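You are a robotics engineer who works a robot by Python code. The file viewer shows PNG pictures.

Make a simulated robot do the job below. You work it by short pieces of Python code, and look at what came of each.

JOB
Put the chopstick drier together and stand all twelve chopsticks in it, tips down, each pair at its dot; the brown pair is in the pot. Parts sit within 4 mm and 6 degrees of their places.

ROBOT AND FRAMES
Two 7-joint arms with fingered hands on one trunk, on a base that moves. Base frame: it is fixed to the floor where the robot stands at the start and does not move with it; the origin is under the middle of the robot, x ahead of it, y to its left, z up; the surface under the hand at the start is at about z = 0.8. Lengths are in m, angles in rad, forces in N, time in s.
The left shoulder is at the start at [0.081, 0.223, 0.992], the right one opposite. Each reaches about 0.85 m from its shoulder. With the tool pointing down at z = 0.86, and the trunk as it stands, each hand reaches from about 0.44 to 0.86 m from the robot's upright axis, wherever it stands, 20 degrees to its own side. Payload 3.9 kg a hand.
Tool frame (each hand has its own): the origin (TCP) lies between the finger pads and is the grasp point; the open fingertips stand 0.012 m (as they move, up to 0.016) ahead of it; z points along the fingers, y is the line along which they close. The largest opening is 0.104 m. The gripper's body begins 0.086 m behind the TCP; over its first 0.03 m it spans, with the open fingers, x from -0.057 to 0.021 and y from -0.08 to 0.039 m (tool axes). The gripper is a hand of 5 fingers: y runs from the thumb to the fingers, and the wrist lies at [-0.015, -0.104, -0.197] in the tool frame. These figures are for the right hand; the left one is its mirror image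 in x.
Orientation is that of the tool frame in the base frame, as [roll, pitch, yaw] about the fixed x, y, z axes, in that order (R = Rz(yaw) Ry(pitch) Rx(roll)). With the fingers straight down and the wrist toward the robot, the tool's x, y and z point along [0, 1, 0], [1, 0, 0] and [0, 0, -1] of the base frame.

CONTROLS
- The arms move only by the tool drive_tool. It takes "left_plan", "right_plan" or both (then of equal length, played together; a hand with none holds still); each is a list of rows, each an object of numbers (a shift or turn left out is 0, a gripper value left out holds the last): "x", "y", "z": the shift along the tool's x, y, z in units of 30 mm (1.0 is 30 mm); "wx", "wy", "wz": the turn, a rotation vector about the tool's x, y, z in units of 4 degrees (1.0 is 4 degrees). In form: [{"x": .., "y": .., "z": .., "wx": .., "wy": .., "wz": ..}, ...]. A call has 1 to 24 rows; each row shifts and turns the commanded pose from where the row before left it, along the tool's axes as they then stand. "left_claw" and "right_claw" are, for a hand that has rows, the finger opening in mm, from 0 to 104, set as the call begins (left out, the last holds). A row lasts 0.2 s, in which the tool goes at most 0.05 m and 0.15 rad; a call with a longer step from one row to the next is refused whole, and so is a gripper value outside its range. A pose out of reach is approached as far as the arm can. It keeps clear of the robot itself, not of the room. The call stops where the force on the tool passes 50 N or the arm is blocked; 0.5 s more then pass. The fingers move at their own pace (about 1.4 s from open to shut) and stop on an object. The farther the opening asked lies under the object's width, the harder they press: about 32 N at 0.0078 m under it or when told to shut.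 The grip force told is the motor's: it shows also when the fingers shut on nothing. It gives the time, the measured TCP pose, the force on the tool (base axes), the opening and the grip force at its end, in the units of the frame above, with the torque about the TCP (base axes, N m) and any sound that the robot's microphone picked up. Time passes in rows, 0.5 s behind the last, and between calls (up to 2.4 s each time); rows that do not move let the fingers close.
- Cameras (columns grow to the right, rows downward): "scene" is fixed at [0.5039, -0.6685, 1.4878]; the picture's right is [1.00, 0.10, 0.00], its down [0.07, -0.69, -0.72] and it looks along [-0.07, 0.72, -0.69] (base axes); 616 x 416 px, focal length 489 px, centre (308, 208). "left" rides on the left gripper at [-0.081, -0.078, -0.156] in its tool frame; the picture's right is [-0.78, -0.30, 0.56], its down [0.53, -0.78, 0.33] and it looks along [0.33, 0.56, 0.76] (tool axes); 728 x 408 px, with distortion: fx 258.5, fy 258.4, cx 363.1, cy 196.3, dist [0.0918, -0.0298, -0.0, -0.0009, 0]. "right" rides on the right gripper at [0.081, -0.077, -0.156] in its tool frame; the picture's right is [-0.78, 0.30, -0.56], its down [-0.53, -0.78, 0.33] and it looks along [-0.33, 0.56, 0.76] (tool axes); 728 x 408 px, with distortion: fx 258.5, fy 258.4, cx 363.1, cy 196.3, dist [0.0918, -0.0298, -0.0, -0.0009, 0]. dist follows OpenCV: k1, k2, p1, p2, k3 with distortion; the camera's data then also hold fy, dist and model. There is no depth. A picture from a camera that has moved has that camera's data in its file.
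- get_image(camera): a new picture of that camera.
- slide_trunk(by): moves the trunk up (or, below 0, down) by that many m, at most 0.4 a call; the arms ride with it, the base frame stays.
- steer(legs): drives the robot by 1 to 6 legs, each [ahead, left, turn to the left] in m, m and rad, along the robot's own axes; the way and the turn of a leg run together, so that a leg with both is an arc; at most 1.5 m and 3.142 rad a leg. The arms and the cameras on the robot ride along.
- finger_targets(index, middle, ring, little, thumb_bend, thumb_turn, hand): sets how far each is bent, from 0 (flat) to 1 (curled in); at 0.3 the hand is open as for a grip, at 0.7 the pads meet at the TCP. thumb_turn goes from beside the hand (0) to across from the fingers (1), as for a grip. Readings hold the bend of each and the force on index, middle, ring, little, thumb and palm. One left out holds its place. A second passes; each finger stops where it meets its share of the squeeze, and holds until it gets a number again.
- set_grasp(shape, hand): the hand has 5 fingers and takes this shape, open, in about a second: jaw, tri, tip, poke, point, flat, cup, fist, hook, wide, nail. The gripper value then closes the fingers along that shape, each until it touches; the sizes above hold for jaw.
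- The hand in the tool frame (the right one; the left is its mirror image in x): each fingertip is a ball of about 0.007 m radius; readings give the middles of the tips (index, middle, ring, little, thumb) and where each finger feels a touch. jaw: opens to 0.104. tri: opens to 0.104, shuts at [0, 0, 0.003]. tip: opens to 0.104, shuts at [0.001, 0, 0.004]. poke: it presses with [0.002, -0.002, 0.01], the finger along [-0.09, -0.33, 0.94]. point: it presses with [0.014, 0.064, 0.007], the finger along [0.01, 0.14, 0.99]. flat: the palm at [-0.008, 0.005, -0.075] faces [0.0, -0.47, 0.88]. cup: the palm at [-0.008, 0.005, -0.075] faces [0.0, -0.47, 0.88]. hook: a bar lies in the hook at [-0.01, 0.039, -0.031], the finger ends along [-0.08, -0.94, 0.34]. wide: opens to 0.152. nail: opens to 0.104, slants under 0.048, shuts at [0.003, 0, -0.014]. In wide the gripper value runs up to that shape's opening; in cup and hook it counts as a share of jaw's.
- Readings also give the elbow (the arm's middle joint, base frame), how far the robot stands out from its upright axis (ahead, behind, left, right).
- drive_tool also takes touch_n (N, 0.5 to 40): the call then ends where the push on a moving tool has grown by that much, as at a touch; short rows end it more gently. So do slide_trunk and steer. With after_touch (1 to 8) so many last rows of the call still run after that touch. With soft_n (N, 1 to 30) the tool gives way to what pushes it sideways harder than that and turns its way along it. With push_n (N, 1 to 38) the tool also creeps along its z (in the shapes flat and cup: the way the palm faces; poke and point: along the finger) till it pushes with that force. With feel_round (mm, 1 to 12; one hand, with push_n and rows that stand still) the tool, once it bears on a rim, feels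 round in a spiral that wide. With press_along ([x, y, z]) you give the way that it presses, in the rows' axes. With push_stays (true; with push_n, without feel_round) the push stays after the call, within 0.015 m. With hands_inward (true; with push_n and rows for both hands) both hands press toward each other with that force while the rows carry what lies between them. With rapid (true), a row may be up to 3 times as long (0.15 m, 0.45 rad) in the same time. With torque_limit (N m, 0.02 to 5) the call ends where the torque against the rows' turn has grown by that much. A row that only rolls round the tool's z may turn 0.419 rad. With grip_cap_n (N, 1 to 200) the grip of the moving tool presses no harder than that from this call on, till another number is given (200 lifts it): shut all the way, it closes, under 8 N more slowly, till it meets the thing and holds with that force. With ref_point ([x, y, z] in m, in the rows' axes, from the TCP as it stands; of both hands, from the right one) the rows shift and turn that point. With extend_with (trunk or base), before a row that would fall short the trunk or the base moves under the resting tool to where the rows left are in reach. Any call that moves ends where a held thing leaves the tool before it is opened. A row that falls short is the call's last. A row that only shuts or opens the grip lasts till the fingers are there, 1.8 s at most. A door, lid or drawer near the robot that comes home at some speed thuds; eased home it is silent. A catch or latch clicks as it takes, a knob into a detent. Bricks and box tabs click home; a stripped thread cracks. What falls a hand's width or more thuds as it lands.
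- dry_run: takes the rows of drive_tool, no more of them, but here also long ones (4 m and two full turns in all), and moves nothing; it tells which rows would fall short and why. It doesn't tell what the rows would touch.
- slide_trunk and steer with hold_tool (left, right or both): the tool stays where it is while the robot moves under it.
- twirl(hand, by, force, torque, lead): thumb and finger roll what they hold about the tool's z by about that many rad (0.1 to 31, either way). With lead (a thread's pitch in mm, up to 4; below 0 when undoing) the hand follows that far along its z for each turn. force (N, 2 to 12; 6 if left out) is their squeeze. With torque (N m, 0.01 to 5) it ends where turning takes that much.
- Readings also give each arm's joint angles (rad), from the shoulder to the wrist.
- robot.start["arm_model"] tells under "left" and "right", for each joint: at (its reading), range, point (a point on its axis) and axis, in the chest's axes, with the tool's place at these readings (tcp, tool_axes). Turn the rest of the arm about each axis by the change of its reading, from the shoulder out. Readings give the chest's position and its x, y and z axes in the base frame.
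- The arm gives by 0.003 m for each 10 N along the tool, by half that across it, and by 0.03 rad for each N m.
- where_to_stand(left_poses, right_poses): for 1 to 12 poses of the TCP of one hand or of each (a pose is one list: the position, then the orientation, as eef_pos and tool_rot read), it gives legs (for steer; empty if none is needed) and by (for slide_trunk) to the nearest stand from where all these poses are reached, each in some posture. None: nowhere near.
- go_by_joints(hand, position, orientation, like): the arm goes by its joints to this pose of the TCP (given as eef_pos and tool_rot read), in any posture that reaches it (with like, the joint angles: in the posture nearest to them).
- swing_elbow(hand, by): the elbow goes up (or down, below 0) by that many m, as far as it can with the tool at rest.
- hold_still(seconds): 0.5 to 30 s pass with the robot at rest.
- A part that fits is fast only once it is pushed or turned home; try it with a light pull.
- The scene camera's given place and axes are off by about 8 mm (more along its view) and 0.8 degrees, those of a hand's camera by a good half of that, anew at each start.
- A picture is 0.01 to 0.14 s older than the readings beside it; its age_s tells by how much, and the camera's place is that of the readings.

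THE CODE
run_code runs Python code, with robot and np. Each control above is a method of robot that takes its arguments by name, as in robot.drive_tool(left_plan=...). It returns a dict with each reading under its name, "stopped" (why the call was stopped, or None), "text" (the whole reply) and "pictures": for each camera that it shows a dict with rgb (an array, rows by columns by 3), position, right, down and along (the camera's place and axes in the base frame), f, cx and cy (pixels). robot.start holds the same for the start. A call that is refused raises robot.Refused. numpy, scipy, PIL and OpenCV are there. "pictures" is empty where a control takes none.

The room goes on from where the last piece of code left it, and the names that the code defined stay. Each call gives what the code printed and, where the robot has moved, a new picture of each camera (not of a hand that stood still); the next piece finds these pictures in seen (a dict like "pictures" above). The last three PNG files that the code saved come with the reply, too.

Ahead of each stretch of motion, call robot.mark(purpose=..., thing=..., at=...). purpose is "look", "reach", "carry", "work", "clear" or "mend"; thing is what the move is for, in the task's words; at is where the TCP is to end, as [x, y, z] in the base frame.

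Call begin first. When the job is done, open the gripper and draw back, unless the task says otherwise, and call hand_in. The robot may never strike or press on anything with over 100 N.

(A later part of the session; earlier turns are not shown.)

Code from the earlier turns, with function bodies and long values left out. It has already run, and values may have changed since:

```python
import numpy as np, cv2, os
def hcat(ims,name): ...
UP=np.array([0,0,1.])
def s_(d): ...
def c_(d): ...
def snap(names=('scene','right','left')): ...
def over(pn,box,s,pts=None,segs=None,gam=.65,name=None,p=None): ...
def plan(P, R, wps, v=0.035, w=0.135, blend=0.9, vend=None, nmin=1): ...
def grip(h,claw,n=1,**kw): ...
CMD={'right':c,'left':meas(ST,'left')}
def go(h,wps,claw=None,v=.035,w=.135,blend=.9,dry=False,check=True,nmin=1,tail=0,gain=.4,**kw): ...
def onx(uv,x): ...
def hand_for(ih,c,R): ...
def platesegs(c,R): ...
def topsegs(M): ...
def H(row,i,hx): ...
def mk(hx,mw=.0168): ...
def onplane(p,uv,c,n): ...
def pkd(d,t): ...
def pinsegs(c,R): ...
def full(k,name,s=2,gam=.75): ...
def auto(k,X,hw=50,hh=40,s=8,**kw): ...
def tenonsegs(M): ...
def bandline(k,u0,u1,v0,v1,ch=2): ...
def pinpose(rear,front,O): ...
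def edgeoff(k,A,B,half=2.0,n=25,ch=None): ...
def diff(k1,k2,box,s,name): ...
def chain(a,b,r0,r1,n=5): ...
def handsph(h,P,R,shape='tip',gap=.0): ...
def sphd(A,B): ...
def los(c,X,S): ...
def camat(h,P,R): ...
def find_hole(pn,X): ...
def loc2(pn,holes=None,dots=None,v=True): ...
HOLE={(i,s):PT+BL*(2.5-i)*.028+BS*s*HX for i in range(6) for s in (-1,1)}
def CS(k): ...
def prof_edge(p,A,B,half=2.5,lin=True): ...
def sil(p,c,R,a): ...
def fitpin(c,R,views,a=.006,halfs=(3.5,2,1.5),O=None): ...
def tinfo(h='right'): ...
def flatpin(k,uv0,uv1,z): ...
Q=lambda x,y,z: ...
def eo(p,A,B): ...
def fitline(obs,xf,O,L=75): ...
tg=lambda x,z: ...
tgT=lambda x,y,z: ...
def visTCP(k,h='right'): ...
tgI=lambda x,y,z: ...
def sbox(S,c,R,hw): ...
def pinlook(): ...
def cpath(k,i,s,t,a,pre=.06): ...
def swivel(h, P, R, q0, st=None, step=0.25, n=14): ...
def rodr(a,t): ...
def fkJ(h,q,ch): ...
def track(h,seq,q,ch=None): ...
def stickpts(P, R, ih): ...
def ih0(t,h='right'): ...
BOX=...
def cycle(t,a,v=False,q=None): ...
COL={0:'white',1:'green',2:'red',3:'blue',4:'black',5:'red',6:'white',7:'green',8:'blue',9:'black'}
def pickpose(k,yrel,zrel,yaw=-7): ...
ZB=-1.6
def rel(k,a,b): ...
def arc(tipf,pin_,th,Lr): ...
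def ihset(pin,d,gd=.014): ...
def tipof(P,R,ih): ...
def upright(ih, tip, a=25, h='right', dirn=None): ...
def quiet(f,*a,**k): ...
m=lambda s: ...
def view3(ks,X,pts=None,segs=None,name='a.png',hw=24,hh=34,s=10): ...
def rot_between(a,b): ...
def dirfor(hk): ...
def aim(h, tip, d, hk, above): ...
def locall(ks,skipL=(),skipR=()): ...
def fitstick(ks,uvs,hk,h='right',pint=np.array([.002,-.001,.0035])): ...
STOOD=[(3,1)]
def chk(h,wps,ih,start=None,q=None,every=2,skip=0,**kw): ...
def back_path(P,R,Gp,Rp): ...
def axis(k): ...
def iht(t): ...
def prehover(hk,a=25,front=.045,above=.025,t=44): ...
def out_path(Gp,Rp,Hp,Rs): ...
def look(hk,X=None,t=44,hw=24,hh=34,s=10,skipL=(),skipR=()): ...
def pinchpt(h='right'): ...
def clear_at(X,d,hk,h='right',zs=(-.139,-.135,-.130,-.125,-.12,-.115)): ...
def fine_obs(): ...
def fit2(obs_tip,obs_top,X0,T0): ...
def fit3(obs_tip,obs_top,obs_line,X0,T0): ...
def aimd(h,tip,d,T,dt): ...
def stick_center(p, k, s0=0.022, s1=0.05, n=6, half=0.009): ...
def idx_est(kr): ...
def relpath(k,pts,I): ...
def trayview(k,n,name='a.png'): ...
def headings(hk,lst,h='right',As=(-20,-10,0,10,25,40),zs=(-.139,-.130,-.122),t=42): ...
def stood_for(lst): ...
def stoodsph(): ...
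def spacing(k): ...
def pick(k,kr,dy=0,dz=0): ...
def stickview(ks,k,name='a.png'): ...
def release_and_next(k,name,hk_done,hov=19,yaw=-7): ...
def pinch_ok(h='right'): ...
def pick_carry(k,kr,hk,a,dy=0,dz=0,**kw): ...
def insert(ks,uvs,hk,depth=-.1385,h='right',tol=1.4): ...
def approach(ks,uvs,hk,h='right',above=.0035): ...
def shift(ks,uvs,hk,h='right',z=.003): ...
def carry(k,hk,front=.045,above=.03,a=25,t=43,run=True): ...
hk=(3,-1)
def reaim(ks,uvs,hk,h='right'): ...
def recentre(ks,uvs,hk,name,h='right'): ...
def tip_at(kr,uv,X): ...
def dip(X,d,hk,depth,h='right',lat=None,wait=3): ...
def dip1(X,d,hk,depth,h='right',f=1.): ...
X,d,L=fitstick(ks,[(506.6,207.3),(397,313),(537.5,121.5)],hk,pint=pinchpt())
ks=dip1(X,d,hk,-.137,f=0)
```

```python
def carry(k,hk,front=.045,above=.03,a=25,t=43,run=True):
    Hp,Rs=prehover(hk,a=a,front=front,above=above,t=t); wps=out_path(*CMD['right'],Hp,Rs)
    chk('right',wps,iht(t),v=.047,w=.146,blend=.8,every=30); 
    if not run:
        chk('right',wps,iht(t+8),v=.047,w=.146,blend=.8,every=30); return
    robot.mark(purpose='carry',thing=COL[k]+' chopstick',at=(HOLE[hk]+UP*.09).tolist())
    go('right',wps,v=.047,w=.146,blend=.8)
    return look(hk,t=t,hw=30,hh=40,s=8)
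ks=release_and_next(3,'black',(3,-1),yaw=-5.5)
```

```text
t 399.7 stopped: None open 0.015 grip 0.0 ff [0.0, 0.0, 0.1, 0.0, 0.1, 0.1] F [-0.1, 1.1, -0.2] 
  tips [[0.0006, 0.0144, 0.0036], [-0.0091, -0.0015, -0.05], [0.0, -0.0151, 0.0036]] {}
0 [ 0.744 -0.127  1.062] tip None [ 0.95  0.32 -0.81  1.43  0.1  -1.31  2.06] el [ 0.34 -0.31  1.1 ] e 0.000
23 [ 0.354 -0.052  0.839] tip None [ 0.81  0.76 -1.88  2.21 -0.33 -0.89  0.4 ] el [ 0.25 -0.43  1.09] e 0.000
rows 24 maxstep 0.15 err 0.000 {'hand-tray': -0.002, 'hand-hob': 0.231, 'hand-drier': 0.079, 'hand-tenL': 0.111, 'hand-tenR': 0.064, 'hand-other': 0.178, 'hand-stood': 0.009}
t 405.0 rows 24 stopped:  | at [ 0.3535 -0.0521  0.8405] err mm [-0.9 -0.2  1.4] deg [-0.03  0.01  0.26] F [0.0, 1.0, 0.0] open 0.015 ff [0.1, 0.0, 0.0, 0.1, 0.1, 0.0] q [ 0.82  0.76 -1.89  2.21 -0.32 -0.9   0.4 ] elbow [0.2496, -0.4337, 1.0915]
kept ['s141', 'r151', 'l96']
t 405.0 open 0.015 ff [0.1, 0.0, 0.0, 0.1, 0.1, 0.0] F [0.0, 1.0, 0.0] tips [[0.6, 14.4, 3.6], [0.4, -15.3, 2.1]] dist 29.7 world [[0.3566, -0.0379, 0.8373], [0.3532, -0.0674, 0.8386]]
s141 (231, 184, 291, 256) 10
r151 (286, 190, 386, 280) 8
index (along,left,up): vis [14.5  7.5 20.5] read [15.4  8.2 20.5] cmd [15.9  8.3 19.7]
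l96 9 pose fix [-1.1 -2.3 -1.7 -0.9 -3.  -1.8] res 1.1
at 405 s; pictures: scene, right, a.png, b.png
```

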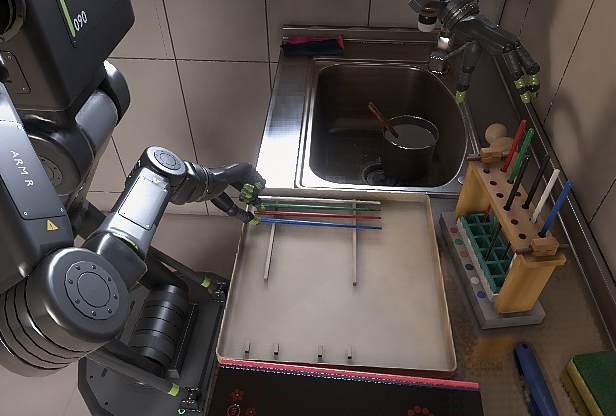

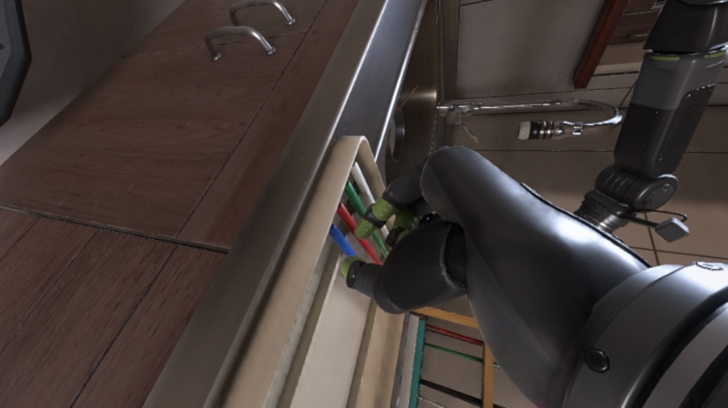

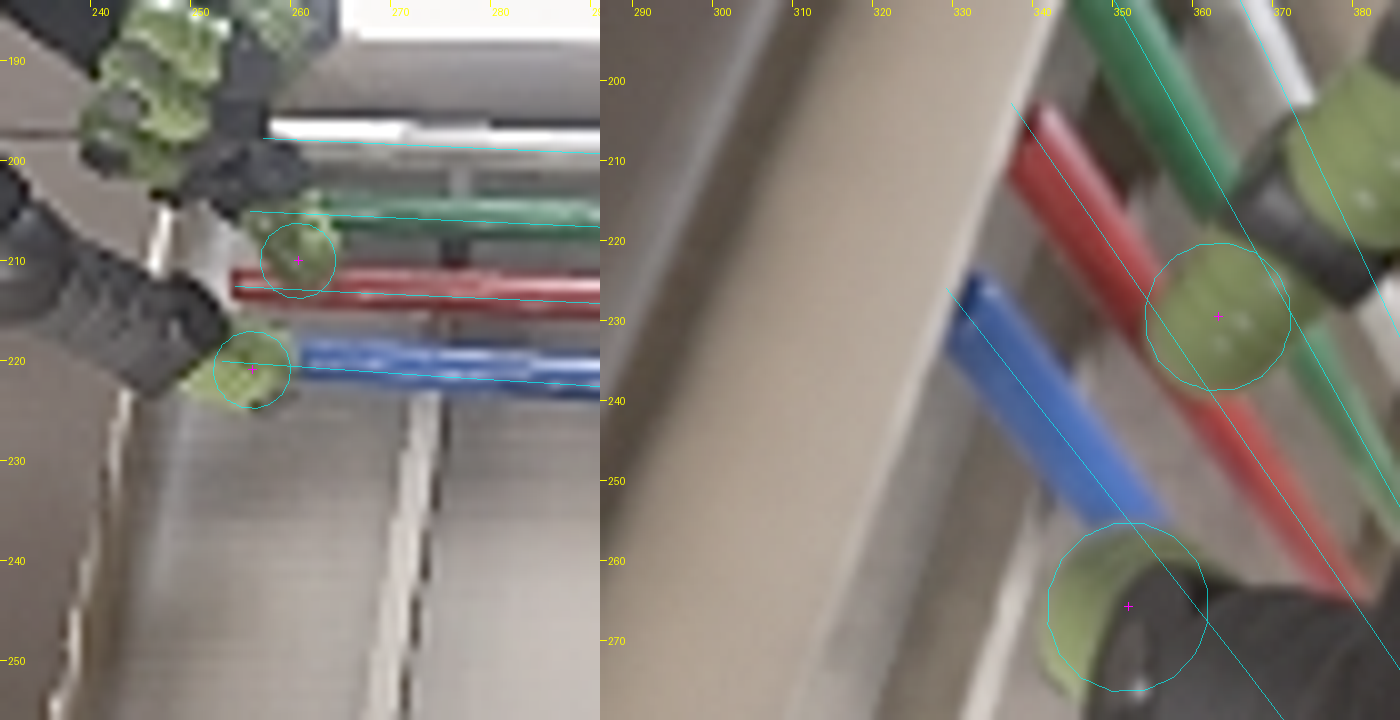

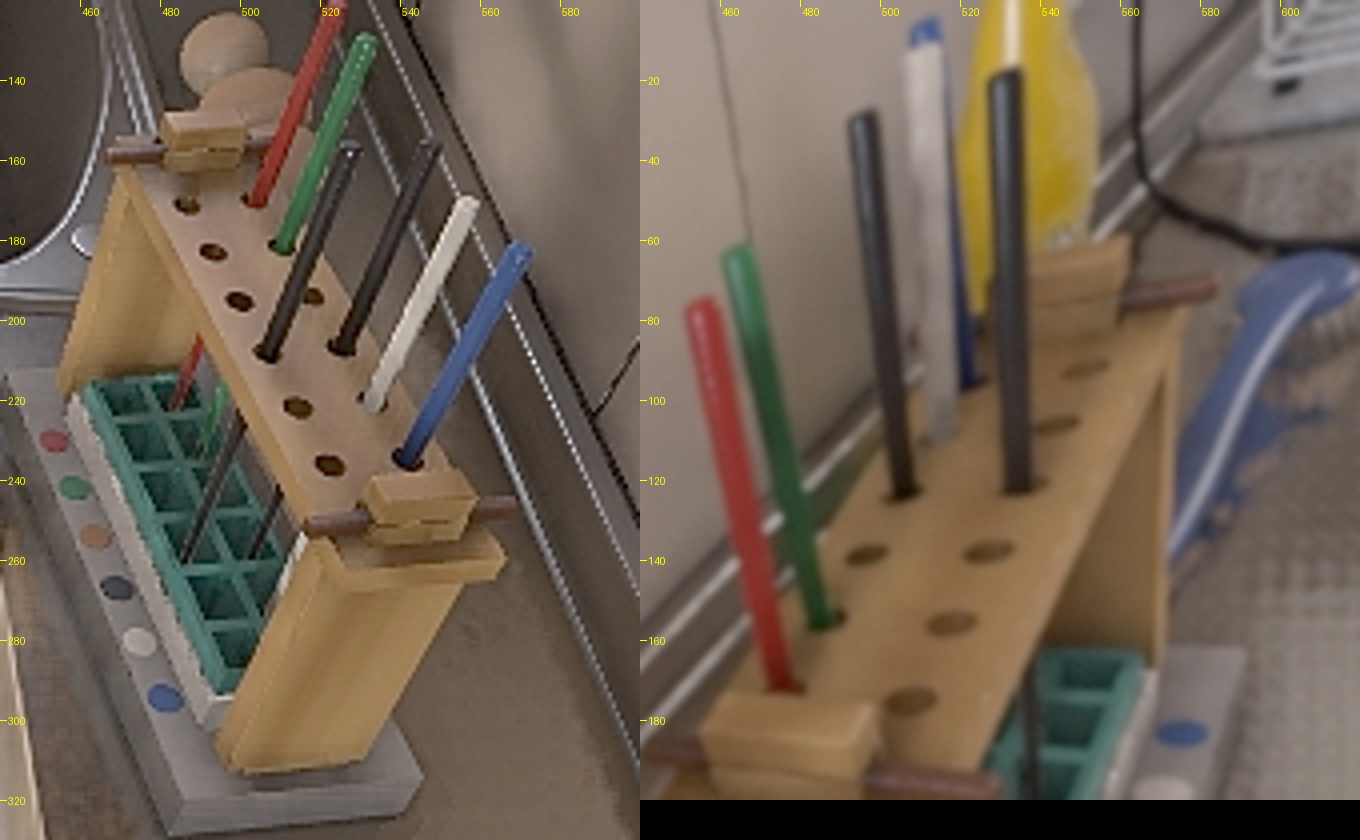

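```python
def pick(k,kr,dy=0,dz=0,low=-1.3):
    sp=spacing(k); print('spacing',sp)
    wps=relpath(k,[(15,min(sp/2-.5,9),7.8,.007),(15,sp-19.3,7,.004),(15,sp-18.2,low,.004)],idx_est(kr)+np.array([0,dy,dz])/1000)
    go('right',wps,blend=.35)
    grip('right',0,n=2,grip_cap_n=10); tinfo()
    ks=snap(['scene','right']); stickview(ks,k); over(ks[0],(235,190,400,300),6,name='b.png',segs=[axis(j) for j in range(max(0,k-2),k+1)]); return ks
hk=(5,-1); ks=pick_carry(3,ks[1],hk,20,front=.035,above=.033)
```

```text
spacing 19.98042230037012
index now [15.   8.4 19.9]
t 406.9 rows 7 stopped:  | at [ 0.3533 -0.0598  0.818 ] err mm [-0.7 -1.1 -0.4] deg [ 0.1   0.17 -0.05] F [0.3, -0.2, 0.1] open 0.015 ff [0.0, 0.0, 0.1, 0.0, 0.1, 0.1] q [ 0.79  0.76 -1.9   2.15 -0.38 -0.85  0.44] elbow [0.2445, -0.4357, 1.085]
t 408.5 stopped: None open 0.003 grip 10.3 ff [9.4, 0.1, 0.0, 0.0, 9.4, 0.0] F [0.4, -0.2, -0.6] 
  tips [[0.0013, 0.006, 0.0039], [-0.0086, -0.0042, -0.0537], [-0.0003, -0.0103, 0.003]] {'right_touch': [[0.0, 0.0021, 0.0036], None, None, None, [0.0, -0.0045, 0.003]]}
t 408.5 open 0.003 ff [9.4, 0.1, 0.0, 0.0, 9.4, 0.0] F [0.4, -0.2, -0.6] tips [[1.3, 6.0, 3.9], [-0.3, -10.3, 3.0]] dist 16.4 world [[0.3552, -0.0543, 0.8141], [0.3544, -0.0706, 0.8158]]
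  touch 0 [0.0, 0.0021, 0.0036] from ball (world mm) [ 0.5 -4.   1.1]
  touch 4 [0.0, -0.0045, 0.003] from ball (world mm) [ 0.3  5.8 -0.2]
kept ['s142', 'r152']
s142 (231, 184, 291, 256) 10
r152 (314, 187, 414, 277) 8
index (along,left,up): vis [11.6 -7.4 -1.2] read [13.9 -8.1 -2.7] cmd [14.5 -7.1 -2.4]
every row is in reach
0 [ 0.354 -0.059  0.823] tip [ 0.579 -0.083  0.811] [ 0.81  0.77 -1.9   2.16 -0.37 -0.85  0.44] el [ 0.24 -0.44  1.09] e 0.000
22 [ 0.722 -0.19   1.225] tip [ 0.725 -0.187  0.998] [ 1.26  0.51 -0.84  1.58  0.39 -1.54  1.94] el [ 0.35 -0.37  1.19] e 0.000
rows 23 maxstep 0.14 err 0.000 {'hand-tray': -0.018, 'hand-hob': 0.217, 'hand-drier': 0.225, 'hand-tenL': 0.213, 'hand-tenR': 0.226, 'hand-other': 0.225, 'hand-stood': 0.158, 'st-tray': -0.016, 'st-hob': 0.132, 'st-drier': 0.037, 'st-tenL': 0.153, 'st-tenR': 0.026, 'st-other': 0.235, 'st-wall': 0.195, 'st-stood': 0.052}
t 413.6 rows 23 stopped:  | at [ 0.7204 -0.1903  1.2264] err mm [-1.8 -0.5  1.2] deg [-0.11  0.05 -0.05] F [-0.3, -0.4, -0.6] open 0.002 ff [8.9, 0.1, 0.1, 0.0, 8.8, 0.0] q [ 1.25  0.51 -0.82  1.6   0.37 -1.56  1.94] elbow [0.3537, -0.3699, 1.191]
kept ['s143', 'r153', 'l97']
t 413.6 open 0.002 ff [8.9, 0.1, 0.1, 0.0, 8.8, 0.0] F [-0.3, -0.4, -0.6] tips [[3.1, 6.9, 4.5], [-0.3, -10.3, 3.0]] dist 17.6 world [[0.7286, -0.1934, 1.2258], [0.7168, -0.1805, 1.2241]]
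  touch 0 [0.0014, 0.0022, 0.0048] from ball (world mm) [-3.2  3.5 -1.5]
  touch 4 [0.0011, -0.0036, 0.003] from ball (world mm) [ 4.3 -5.2  1.1]
r153 6 pose fix [-0.5  0.2  0.3 -1.8 -0.2 -0.9] res 2.9
l97 8 pose fix [-1.3 -2.3 -1.2 -0.7 -2.7 -1.8] res 1.2
s143 (474, 181, 534, 261)
r153 (362, 287, 422, 367)
l97 (570, 11, 630, 91)
at 414 s; pictures: scene, right, b.png, a.png
```

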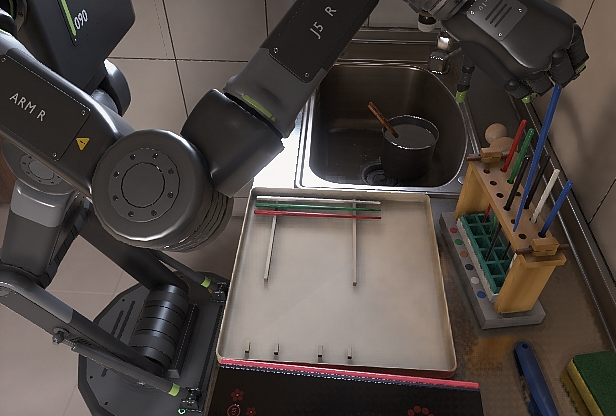

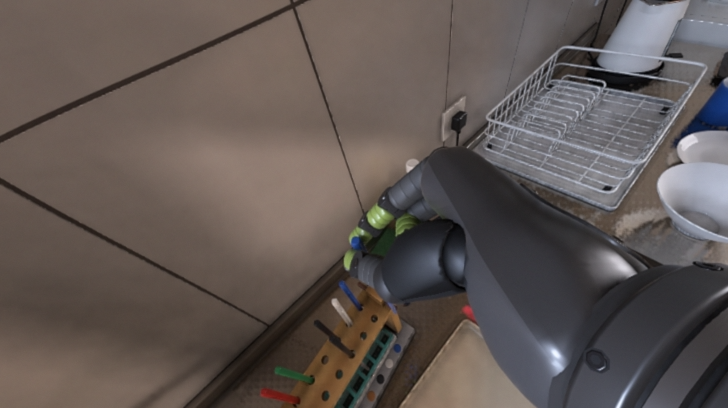

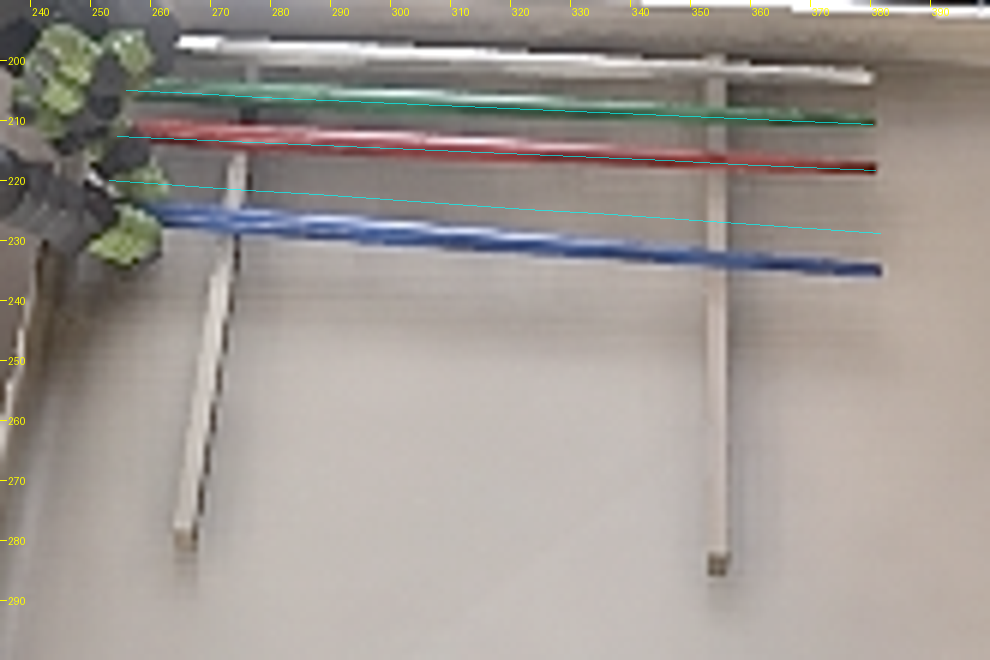

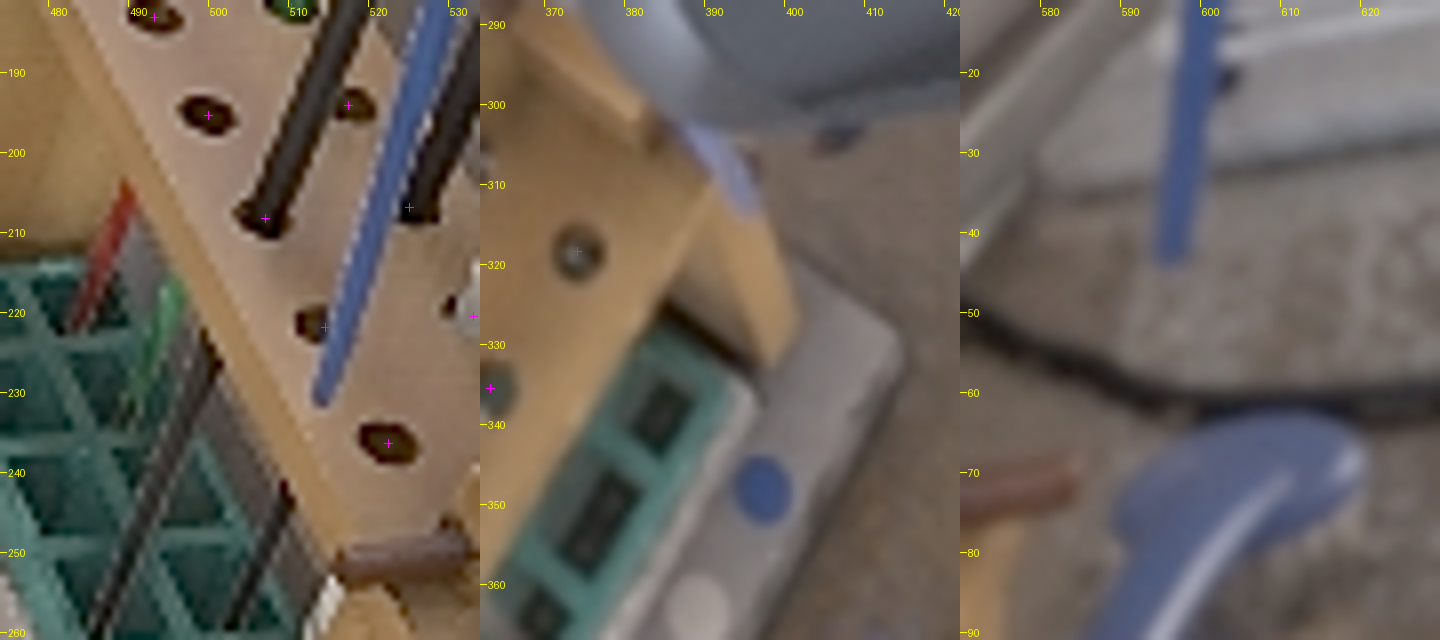

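```python
ks=approach(ks,[(514.2,231.3),(395.5,313.3),(596.3,43.7)],hk)
```

```text
tip [-31.2 -18.7  34.9] res [-0.4 -0.1  0.  -0.3 -0.1  0. ] pin [-38.1   0.6 260.8] L 0.2268 in hand [-0.739  0.08   0.669] t 42.0
t 415.4 rows 7 stopped:  | at [ 0.7573 -0.182   1.1945] err mm [ 0.8  1.5 -0.5] deg [-0.24 -0.23 -0.09] F [-0.1, 0.2, 0.1] open 0.0032 ff [9.5, 0.0, 0.1, 0.0, 9.5, 0.1] q [ 1.22  0.44 -0.8   1.43  0.37 -1.44  1.93] elbow [0.3575, -0.3498, 1.1815]
kept ['s144', 'r154', 'l98']
t 415.4 open 0.0032 ff [9.5, 0.0, 0.1, 0.0, 9.5, 0.1] F [-0.1, 0.2, 0.1] tips [[0.8, 5.9, 3.7], [1.8, -10.1, 3.0]] dist 16.0 world [[0.7631, -0.1852, 1.1922], [0.755, -0.1716, 1.1946]]
  touch 0 [0.0008, 0.0021, 0.0047] from ball (world mm) [-1.4  3.7 -0.4]
  touch 4 [0.0015, -0.0049, 0.0028] from ball (world mm) [ 2.4 -4.6 -0.5]
r154 7 pose fix [ 0.3  0.4 -0.2 -3.5 -1.5 -0.9] res 4.0
l98 8 pose fix [-1.6 -2.  -1.  -0.9 -2.6 -1.7] res 1.9
s144 (509, 216, 537, 252)
r154 (381, 295, 409, 331)
l98 (537, 70, 565, 106)
at 415 s; pictures: scene, right, a.png
```

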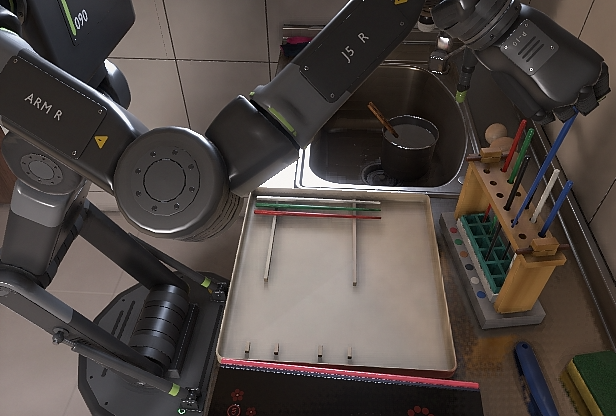

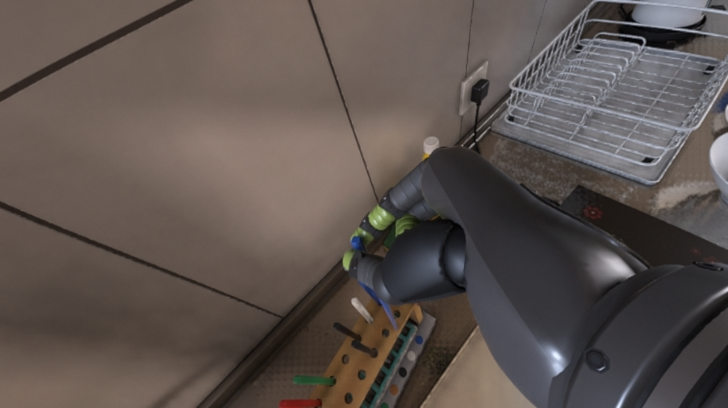

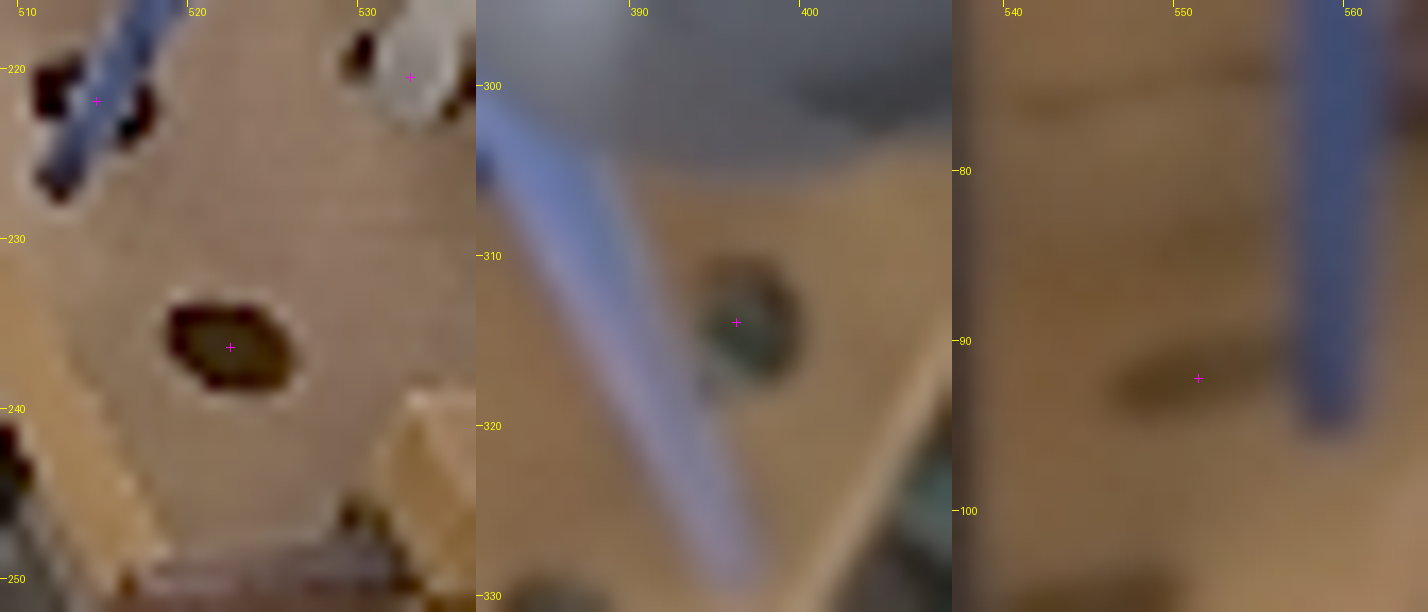

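```python
ks=reaim(ks,[(512.2,227.4),(396.2,330),(559,95.2)],hk)
```

```text
tip [-10.3  16.2   3.8] res [-0.4 -0.7 -0.1 -0.9  0.3  0.4] pin [ -2.6   1.  229.9] L 0.2267 in hand [-0.755 -0.003  0.656] t 41.0
t 416.9 rows 6 stopped:  | at [ 0.7571 -0.1846  1.1945] err mm [-0.  -0.7 -0.3] deg [ 0.25 -0.12 -0.1 ] F [0.6, 0.5, 0.1] open 0.0026 ff [9.0, 0.0, 0.0, 0.0, 9.0, 0.0] q [ 1.22  0.46 -0.85  1.47  0.32 -1.41  1.96] elbow [0.3564, -0.3561, 1.1786]
kept ['s145', 'r155', 'l99']
t 416.9 open 0.0026 ff [9.0, 0.0, 0.0, 0.0, 9.0, 0.0] F [0.6, 0.5, 0.1] tips [[0.8, 5.9, 3.7], [-0.3, -9.7, 2.6]] dist 15.7 world [[0.763, -0.1879, 1.1927], [0.7536, -0.1754, 1.1926]]
  touch 0 [0.0013, 0.0018, 0.0038] from ball (world mm) [-1.8  3.7  0.3]
  touch 4 [0.001, -0.0045, 0.0022] from ball (world mm) [ 3.2 -4.2  1.3]
r155 4 pose fix [-0.9  0.1  0.2 -2.6 -0.9 -1. ] res 3.5
l99 8 pose fix [-1.5 -2.  -1.1 -0.8 -2.7 -2. ] res 1.3
s145 (509, 216, 537, 252)
r155 (382, 310, 410, 346)
l99 (537, 70, 565, 106)
at 417 s; pictures: scene, right, a.png
```

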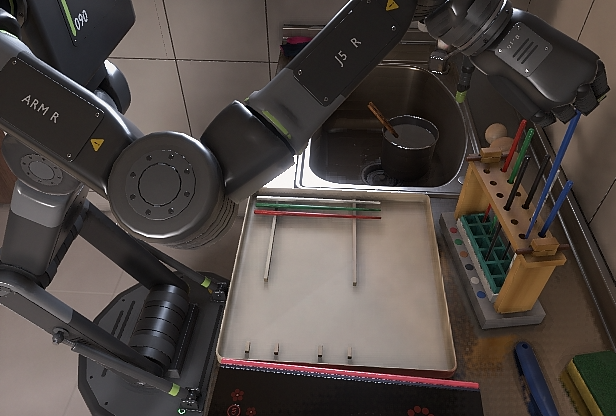

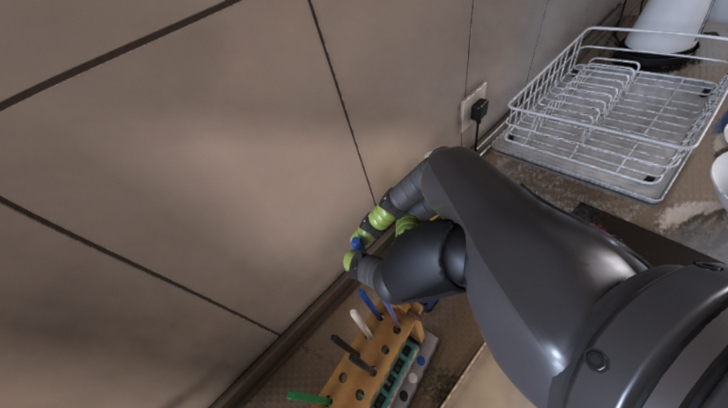

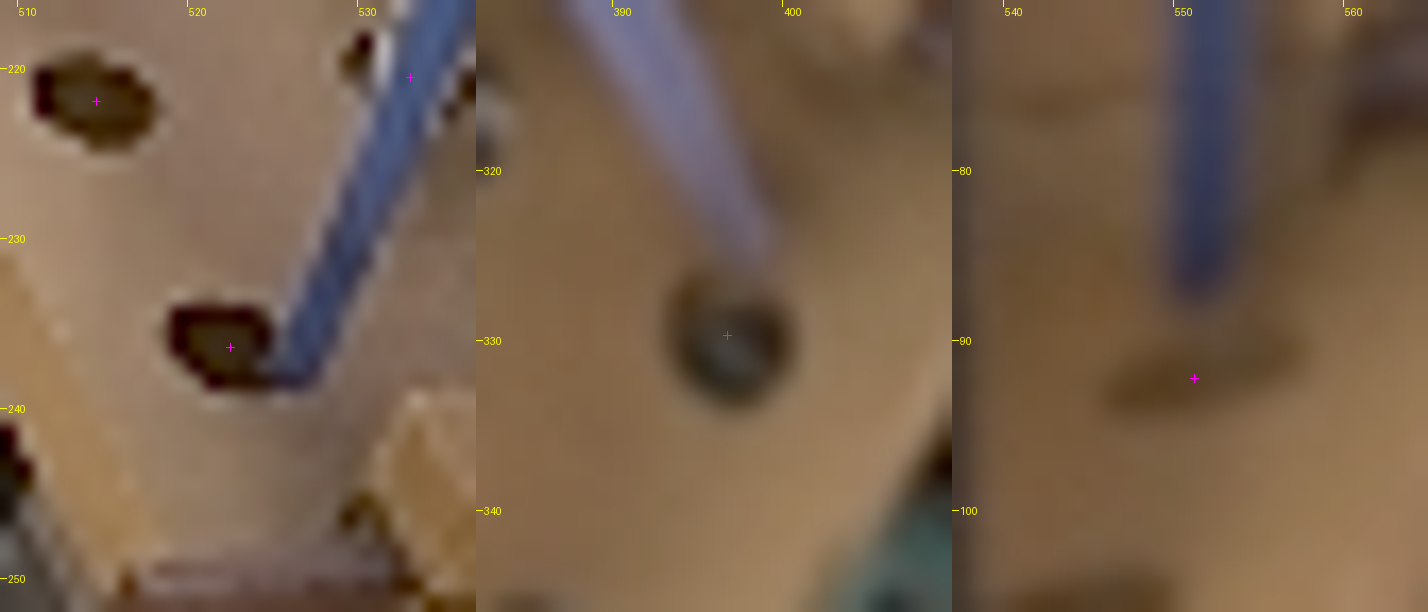

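```python
X,d,L=fitstick(ks,[(525.9,238.4),(398.2,326),(551.3,87.3)],hk,pint=pinchpt())
ks=dip1(X,d,hk,-.137,f=.9)
```

```text
tip [ 1.  -5.3  2.6] res [-0.5 -0.4 -0.2 -0.8  0.2  0.3] pin [ -3.   -1.5 229.2] L 0.2266 in hand [-0.756  0.02   0.654] t 40.8
t 418.5 rows 5 stopped:  | at [ 0.7546 -0.1805  1.1846] err mm [-0.7 -1.2  0.4] deg [ 0.25 -0.12 -0.1 ] F [0.5, -0.7, 0.0] open 0.0026 ff [9.0, 0.1, 0.0, 0.0, 9.0, 0.0] q [ 1.2   0.46 -0.85  1.48  0.3  -1.4   1.98] elbow [0.3516, -0.3548, 1.1728]
t 420.9 rows 10 stopped:  | at [ 0.7584 -0.1818  1.0555] err mm [-0.5  0.1  0.3] deg [ 0.32  0.06 -0.08] F [0.4, 0.5, -0.4] open 0.0026 ff [9.1, 0.0, 0.1, 0.0, 8.9, 0.1] q [ 0.98  0.46 -0.89  1.41  0.16 -1.19  2.09] elbow [0.326, -0.3554, 1.1119]
kept ['s146', 'r156', 'l100']
t 420.9 open 0.0026 ff [9.1, 0.0, 0.1, 0.0, 8.9, 0.1] F [0.4, 0.5, -0.4] tips [[0.8, 5.9, 3.7], [-0.3, -9.7, 2.6]] dist 15.7 world [[0.7643, -0.1851, 1.0536], [0.7549, -0.1726, 1.0538]]
  touch 0 [0.0011, 0.0021, 0.0041] from ball (world mm) [-1.5  3.5  0. ]
  touch 4 [0.0008, -0.0049, 0.0023] from ball (world mm) [ 2.9 -3.9  0.9]
at 421 s; pictures: scene, right, a.png
```

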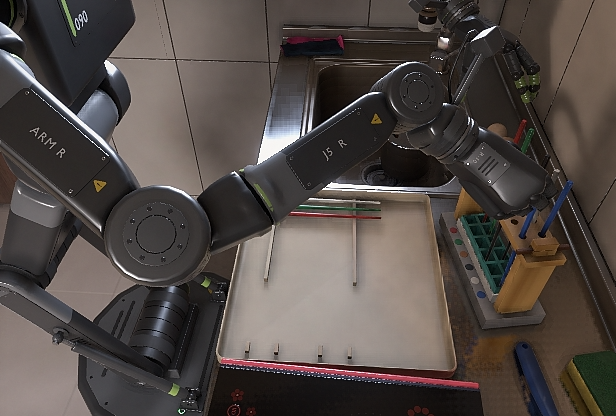

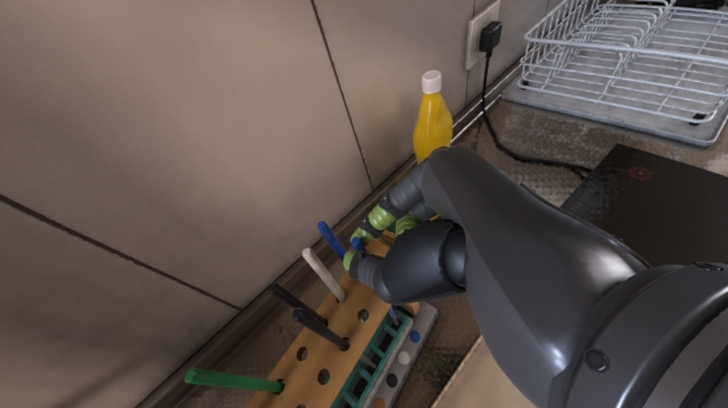

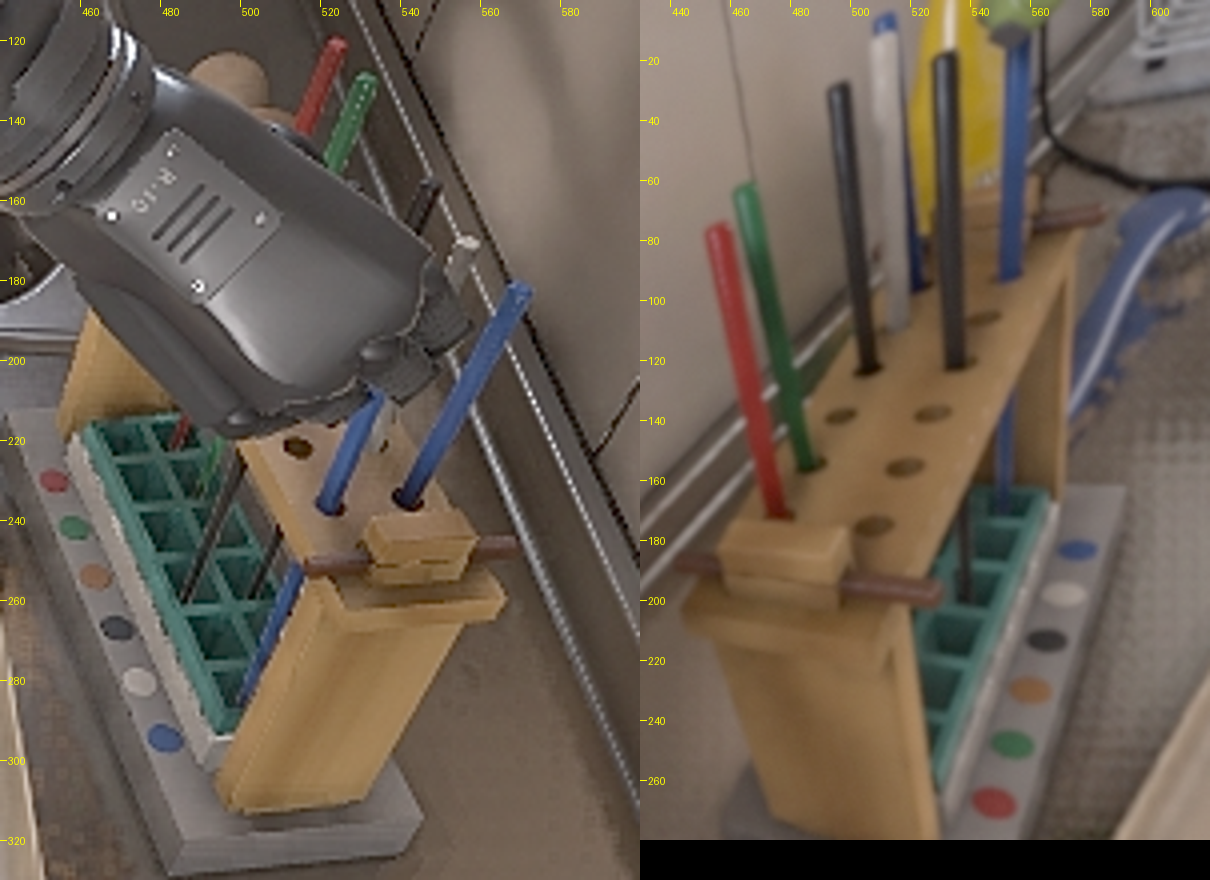

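```python
ks=release_and_next(2,'blue',(5,-1))
```

```text
t 422.5 stopped: None open 0.0132 grip 0.1 ff [0.1, 0.0, 0.1, 0.1, 0.0, 0.1] F [0.1, 0.4, -0.2] 
  tips [[-0.0009, 0.0139, 0.0037], [-0.008, -0.0032, -0.0505], [0.0002, -0.016, 0.0028]] {}
0 [ 0.756 -0.183  1.063] tip None [ 0.99  0.46 -0.89  1.42  0.17 -1.2   2.08] el [ 0.33 -0.36  1.11] e 0.000
22 [ 0.353 -0.032  0.838] tip None [ 0.88  0.67 -1.96  2.18 -0.32 -0.96  0.47] el [ 0.27 -0.41  1.09] e 0.000
rows 23 maxstep 0.15 err 0.000 {'hand-tray': -0.003, 'hand-hob': 0.216, 'hand-drier': 0.081, 'hand-tenL': 0.156, 'hand-tenR': 0.06, 'hand-other': 0.206, 'hand-stood': 0.012}
t 427.5 rows 23 stopped:  | at [ 0.3531 -0.0326  0.8375] err mm [-0.1 -0.7 -0.7] deg [-0.14  0.19 -0.17] F [0.6, 0.4, -0.2] open 0.0132 ff [0.0, 0.1, 0.1, 0.0, 0.1, 0.0] q [ 0.89  0.66 -1.98  2.19 -0.32 -0.97  0.47] elbow [0.2732, -0.4111, 1.0912]
kept ['s147', 'r157', 'l101']
t 427.5 open 0.0132 ff [0.0, 0.1, 0.1, 0.0, 0.1, 0.0] F [0.6, 0.4, -0.2] tips [[-0.9, 13.9, 3.7], [0.2, -16.0, 2.8]] dist 29.9 world [[0.3574, -0.019, 0.8352], [0.3533, -0.0487, 0.8353]]
s147 (232, 177, 292, 249) 10
r157 (288, 190, 388, 280) 8
index (along,left,up): vis [16.   6.  19.7] read [17.4  7.  18.4] cmd [17.5  7.4 18.8]
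l101 8 pose fix [-1.2 -2.3 -1.1 -1.1 -2.8 -1.7] res 1.2
at 428 s; pictures: scene, right, a.png, b.png
```

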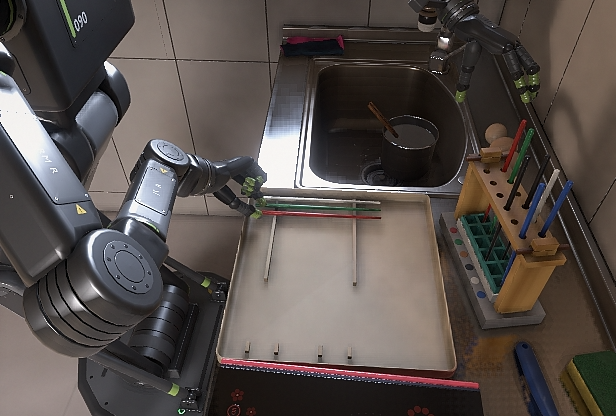

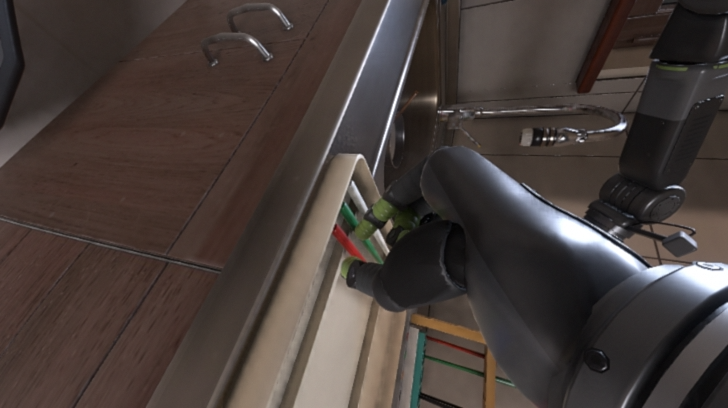

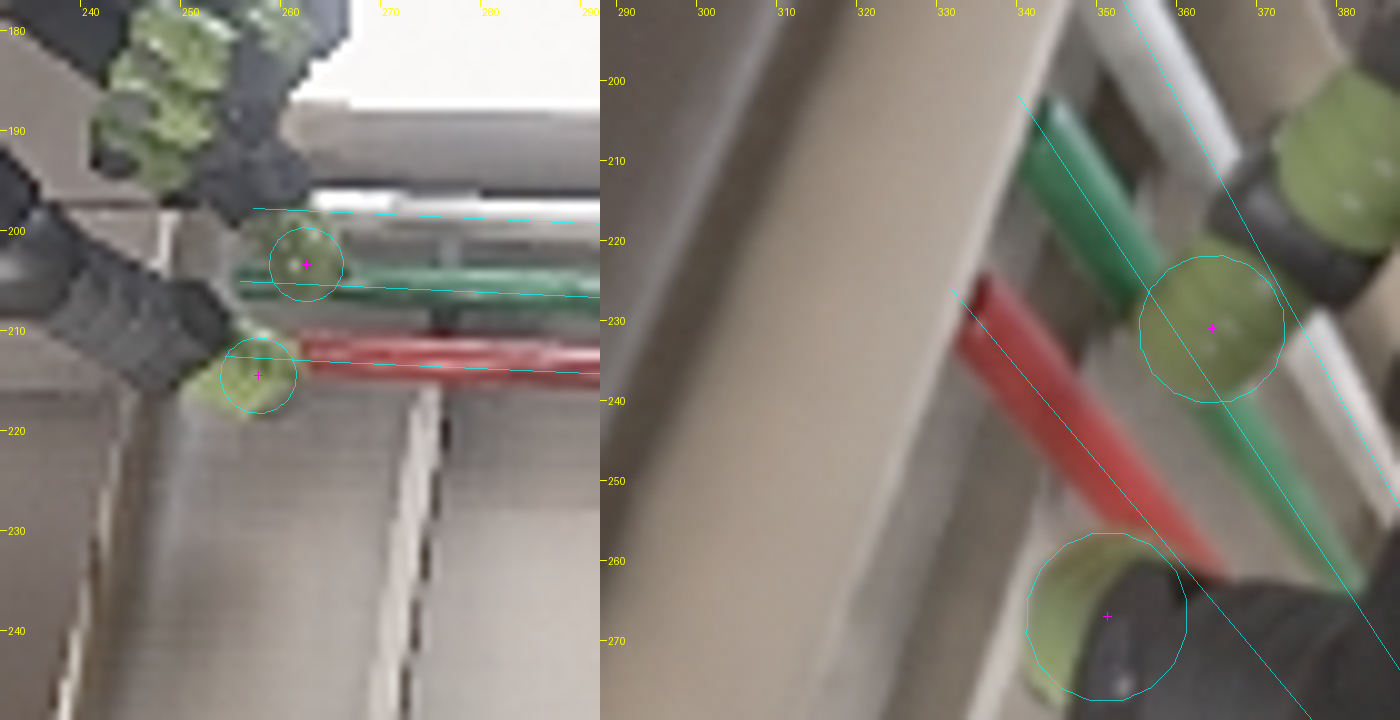

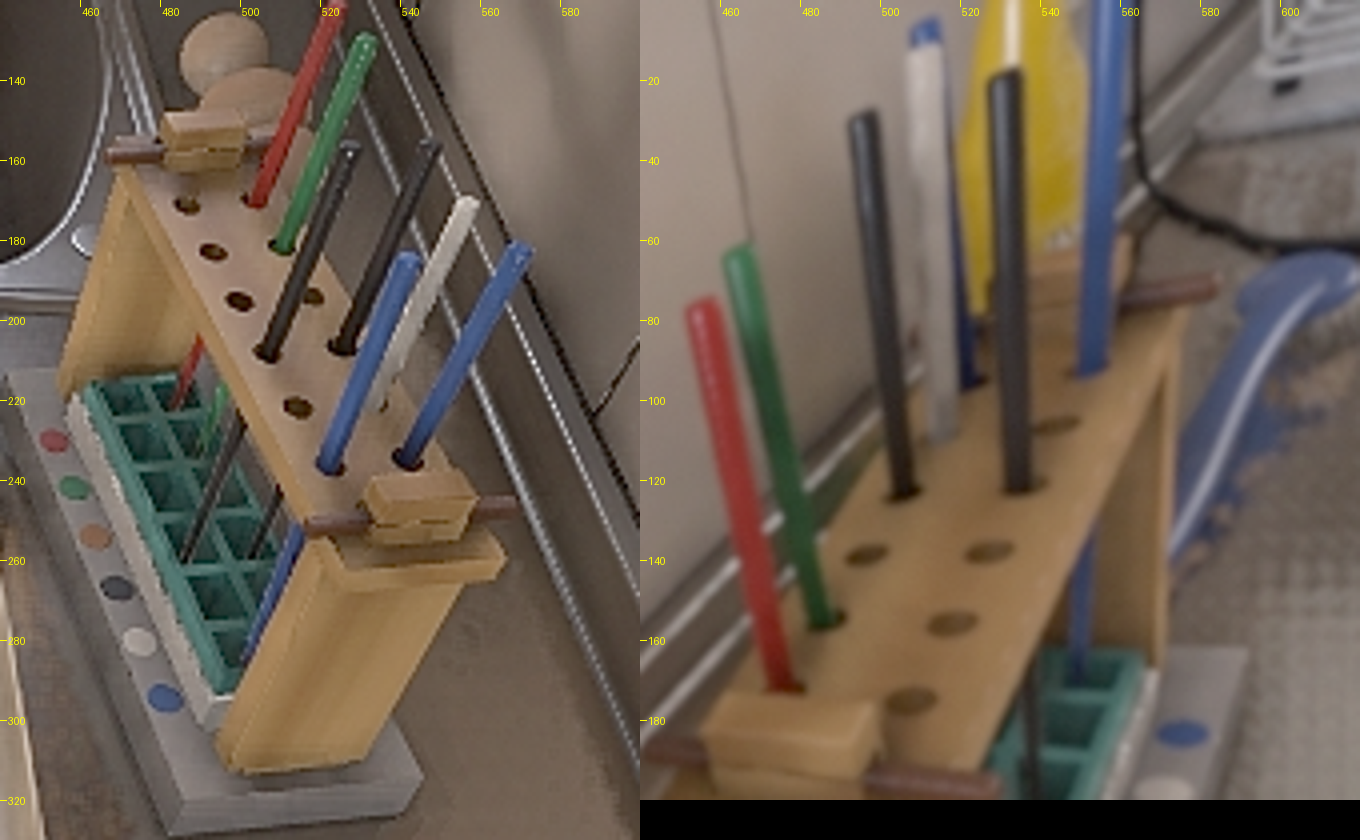

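```python
def precheck(k,hk,a,front,above):
    G=pickpose(k,2,ZB); Hp,Rs=prehover(hk,a=a,front=front,above=above,t=42); SS=stoodsph(); out=[]
    seq=plan(*G,out_path(*G,Hp,Rs),.047,.146,.8)
    for t in (38,42,47):
        for yy in (-.05,.09):
            ih=ihset([.002,0,.0035],[-c_(t),yy,s_(t)]); m1=m2=9
            for P,R in seq[6:]:
                K=stickpts(P,R,ih); s=np.linspace(0,1,80)[:,None]; K=K[0]*(1-s)+K[-1]*s; m1=min(m1,sphd(K,SS)); m2=min(m2,*[sbox(K,*BOX[b]) for b in ('drier','tenL','tenR')])
            out.append((t,yy,round(float(m1)*1e3),round(float(m2)*1e3)))
    print(out); return min(min(o[2:]) for o in out)
hk=(0,-1); assert precheck(2,hk,20,.04,.033)>12
ks=pick_carry(2,ks[1],hk,20,front=.04,above=.033)
```

```text
[(38, -0.05, 70, 39), (38, 0.09, 63, 46), (42, -0.05, 59, 25), (42, 0.09, 52, 37), (47, -0.05, 47, 14), (47, 0.09, 36, 31)]
spacing 20.360512939804767
index now [15.6  7.9 17.7]
t 429.4 rows 7 stopped:  | at [ 0.3533 -0.0364  0.8188] err mm [ 0.5  1.5 -0.1] deg [-0.08  0.12 -0.04] F [0.6, 0.3, 0.4] open 0.0132 ff [0.1, 0.0, 0.0, 0.0, 0.0, 0.1] q [ 0.87  0.67 -1.99  2.13 -0.37 -0.92  0.51] elbow [0.269, -0.4141, 1.0889]
t 431.0 stopped: None open 0.003 grip 9.9 ff [9.7, 0.0, 0.0, 0.1, 9.5, 0.0] F [0.2, -0.1, -0.2] 
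  tips [[0.0005, 0.0075, 0.0046], [-0.007, -0.0026, -0.0538], [0.0005, -0.0088, 0.0034]] {'right_touch': [[0.0009, 0.0026, 0.0044], None, None, None, [0.0009, -0.0036, 0.0031]]}
t 431.0 open 0.003 ff [9.7, 0.0, 0.0, 0.1, 9.5, 0.0] F [0.2, -0.1, -0.2] tips [[0.5, 7.5, 4.6], [0.5, -8.8, 3.4]] dist 16.3 world [[0.3562, -0.0292, 0.8149], [0.354, -0.0453, 0.8159]]
  touch 0 [0.0009, 0.0026, 0.0044] from ball (world mm) [-0.9 -4.8 -0.1]
  touch 4 [0.0009, -0.0036, 0.0031] from ball (world mm) [-0.   5.2 -0. ]
kept ['s148', 'r158']
s148 (232, 177, 292, 249) 10
r158 (313, 189, 413, 279) 8
index (along,left,up): vis [13.1 -4.9 -0.9] read [15.8 -3.1 -1.9] cmd [15.8 -4.  -1.8]
every row is in reach
0 [ 0.353 -0.037  0.824] tip [ 0.579 -0.061  0.811] [ 0.88  0.67 -1.99  2.14 -0.36 -0.92  0.51] el [ 0.27 -0.41  1.09] e 0.000
22 [ 0.69  -0.054  1.225] tip [ 0.693 -0.051  0.998] [ 1.21  0.15 -0.8   1.58  0.11 -1.77  1.98] el [ 0.38 -0.26  1.17] e 0.000
rows 23 maxstep 0.12 err 0.000 {'hand-tray': -0.017, 'hand-hob': 0.234, 'hand-drier': 0.213, 'hand-tenL': 0.194, 'hand-tenR': 0.253, 'hand-other': 0.147, 'hand-stood': 0.163, 'st-tray': -0.016, 'st-hob': 0.189, 'st-drier': 0.04, 'st-tenL': 0.028, 'st-tenR': 0.103, 'st-other': 0.149, 'st-wall': 0.227, 'st-stood': 0.057}
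t 436.3 rows 23 stopped:  | at [ 0.6877 -0.0528  1.2256] err mm [-2.   0.7  0.4] deg [ 0.08 -0.17 -0.01] F [-0.7, -0.2, -0.5] open 0.0032 ff [9.6, 0.1, 0.1, 0.1, 9.5, 0.0] q [ 1.2   0.15 -0.8   1.6   0.09 -1.78  1.97] elbow [0.3766, -0.2585, 1.1641]
kept ['s149', 'r159', 'l102']
t 436.3 open 0.0032 ff [9.6, 0.1, 0.1, 0.1, 9.5, 0.0] F [-0.7, -0.2, -0.5] tips [[0.5, 7.5, 4.6], [1.0, -9.1, 2.9]] dist 16.7 world [[0.6948, -0.0573, 1.223], [0.6854, -0.0436, 1.2243]]
  touch 0 [0.0004, 0.0028, 0.0039] from ball (world mm) [-3.   3.7  0.3]
  touch 4 [0.001, -0.0039, 0.0034] from ball (world mm) [ 3.  -4.2 -0.3]
r159 5 pose fix [-0.8  1.1 -1.5 -0.7 -0.8 -0.2] res 12.7
l102 8 pose fix [-1.7 -1.7 -1.  -0.9 -2.8 -1.8] res 1.8
s149 (436, 116, 496, 196)
r159 (361, 287, 421, 367)
l102 (537, 106, 597, 186)
at 436 s; pictures: scene, right, b.png, a.png
```

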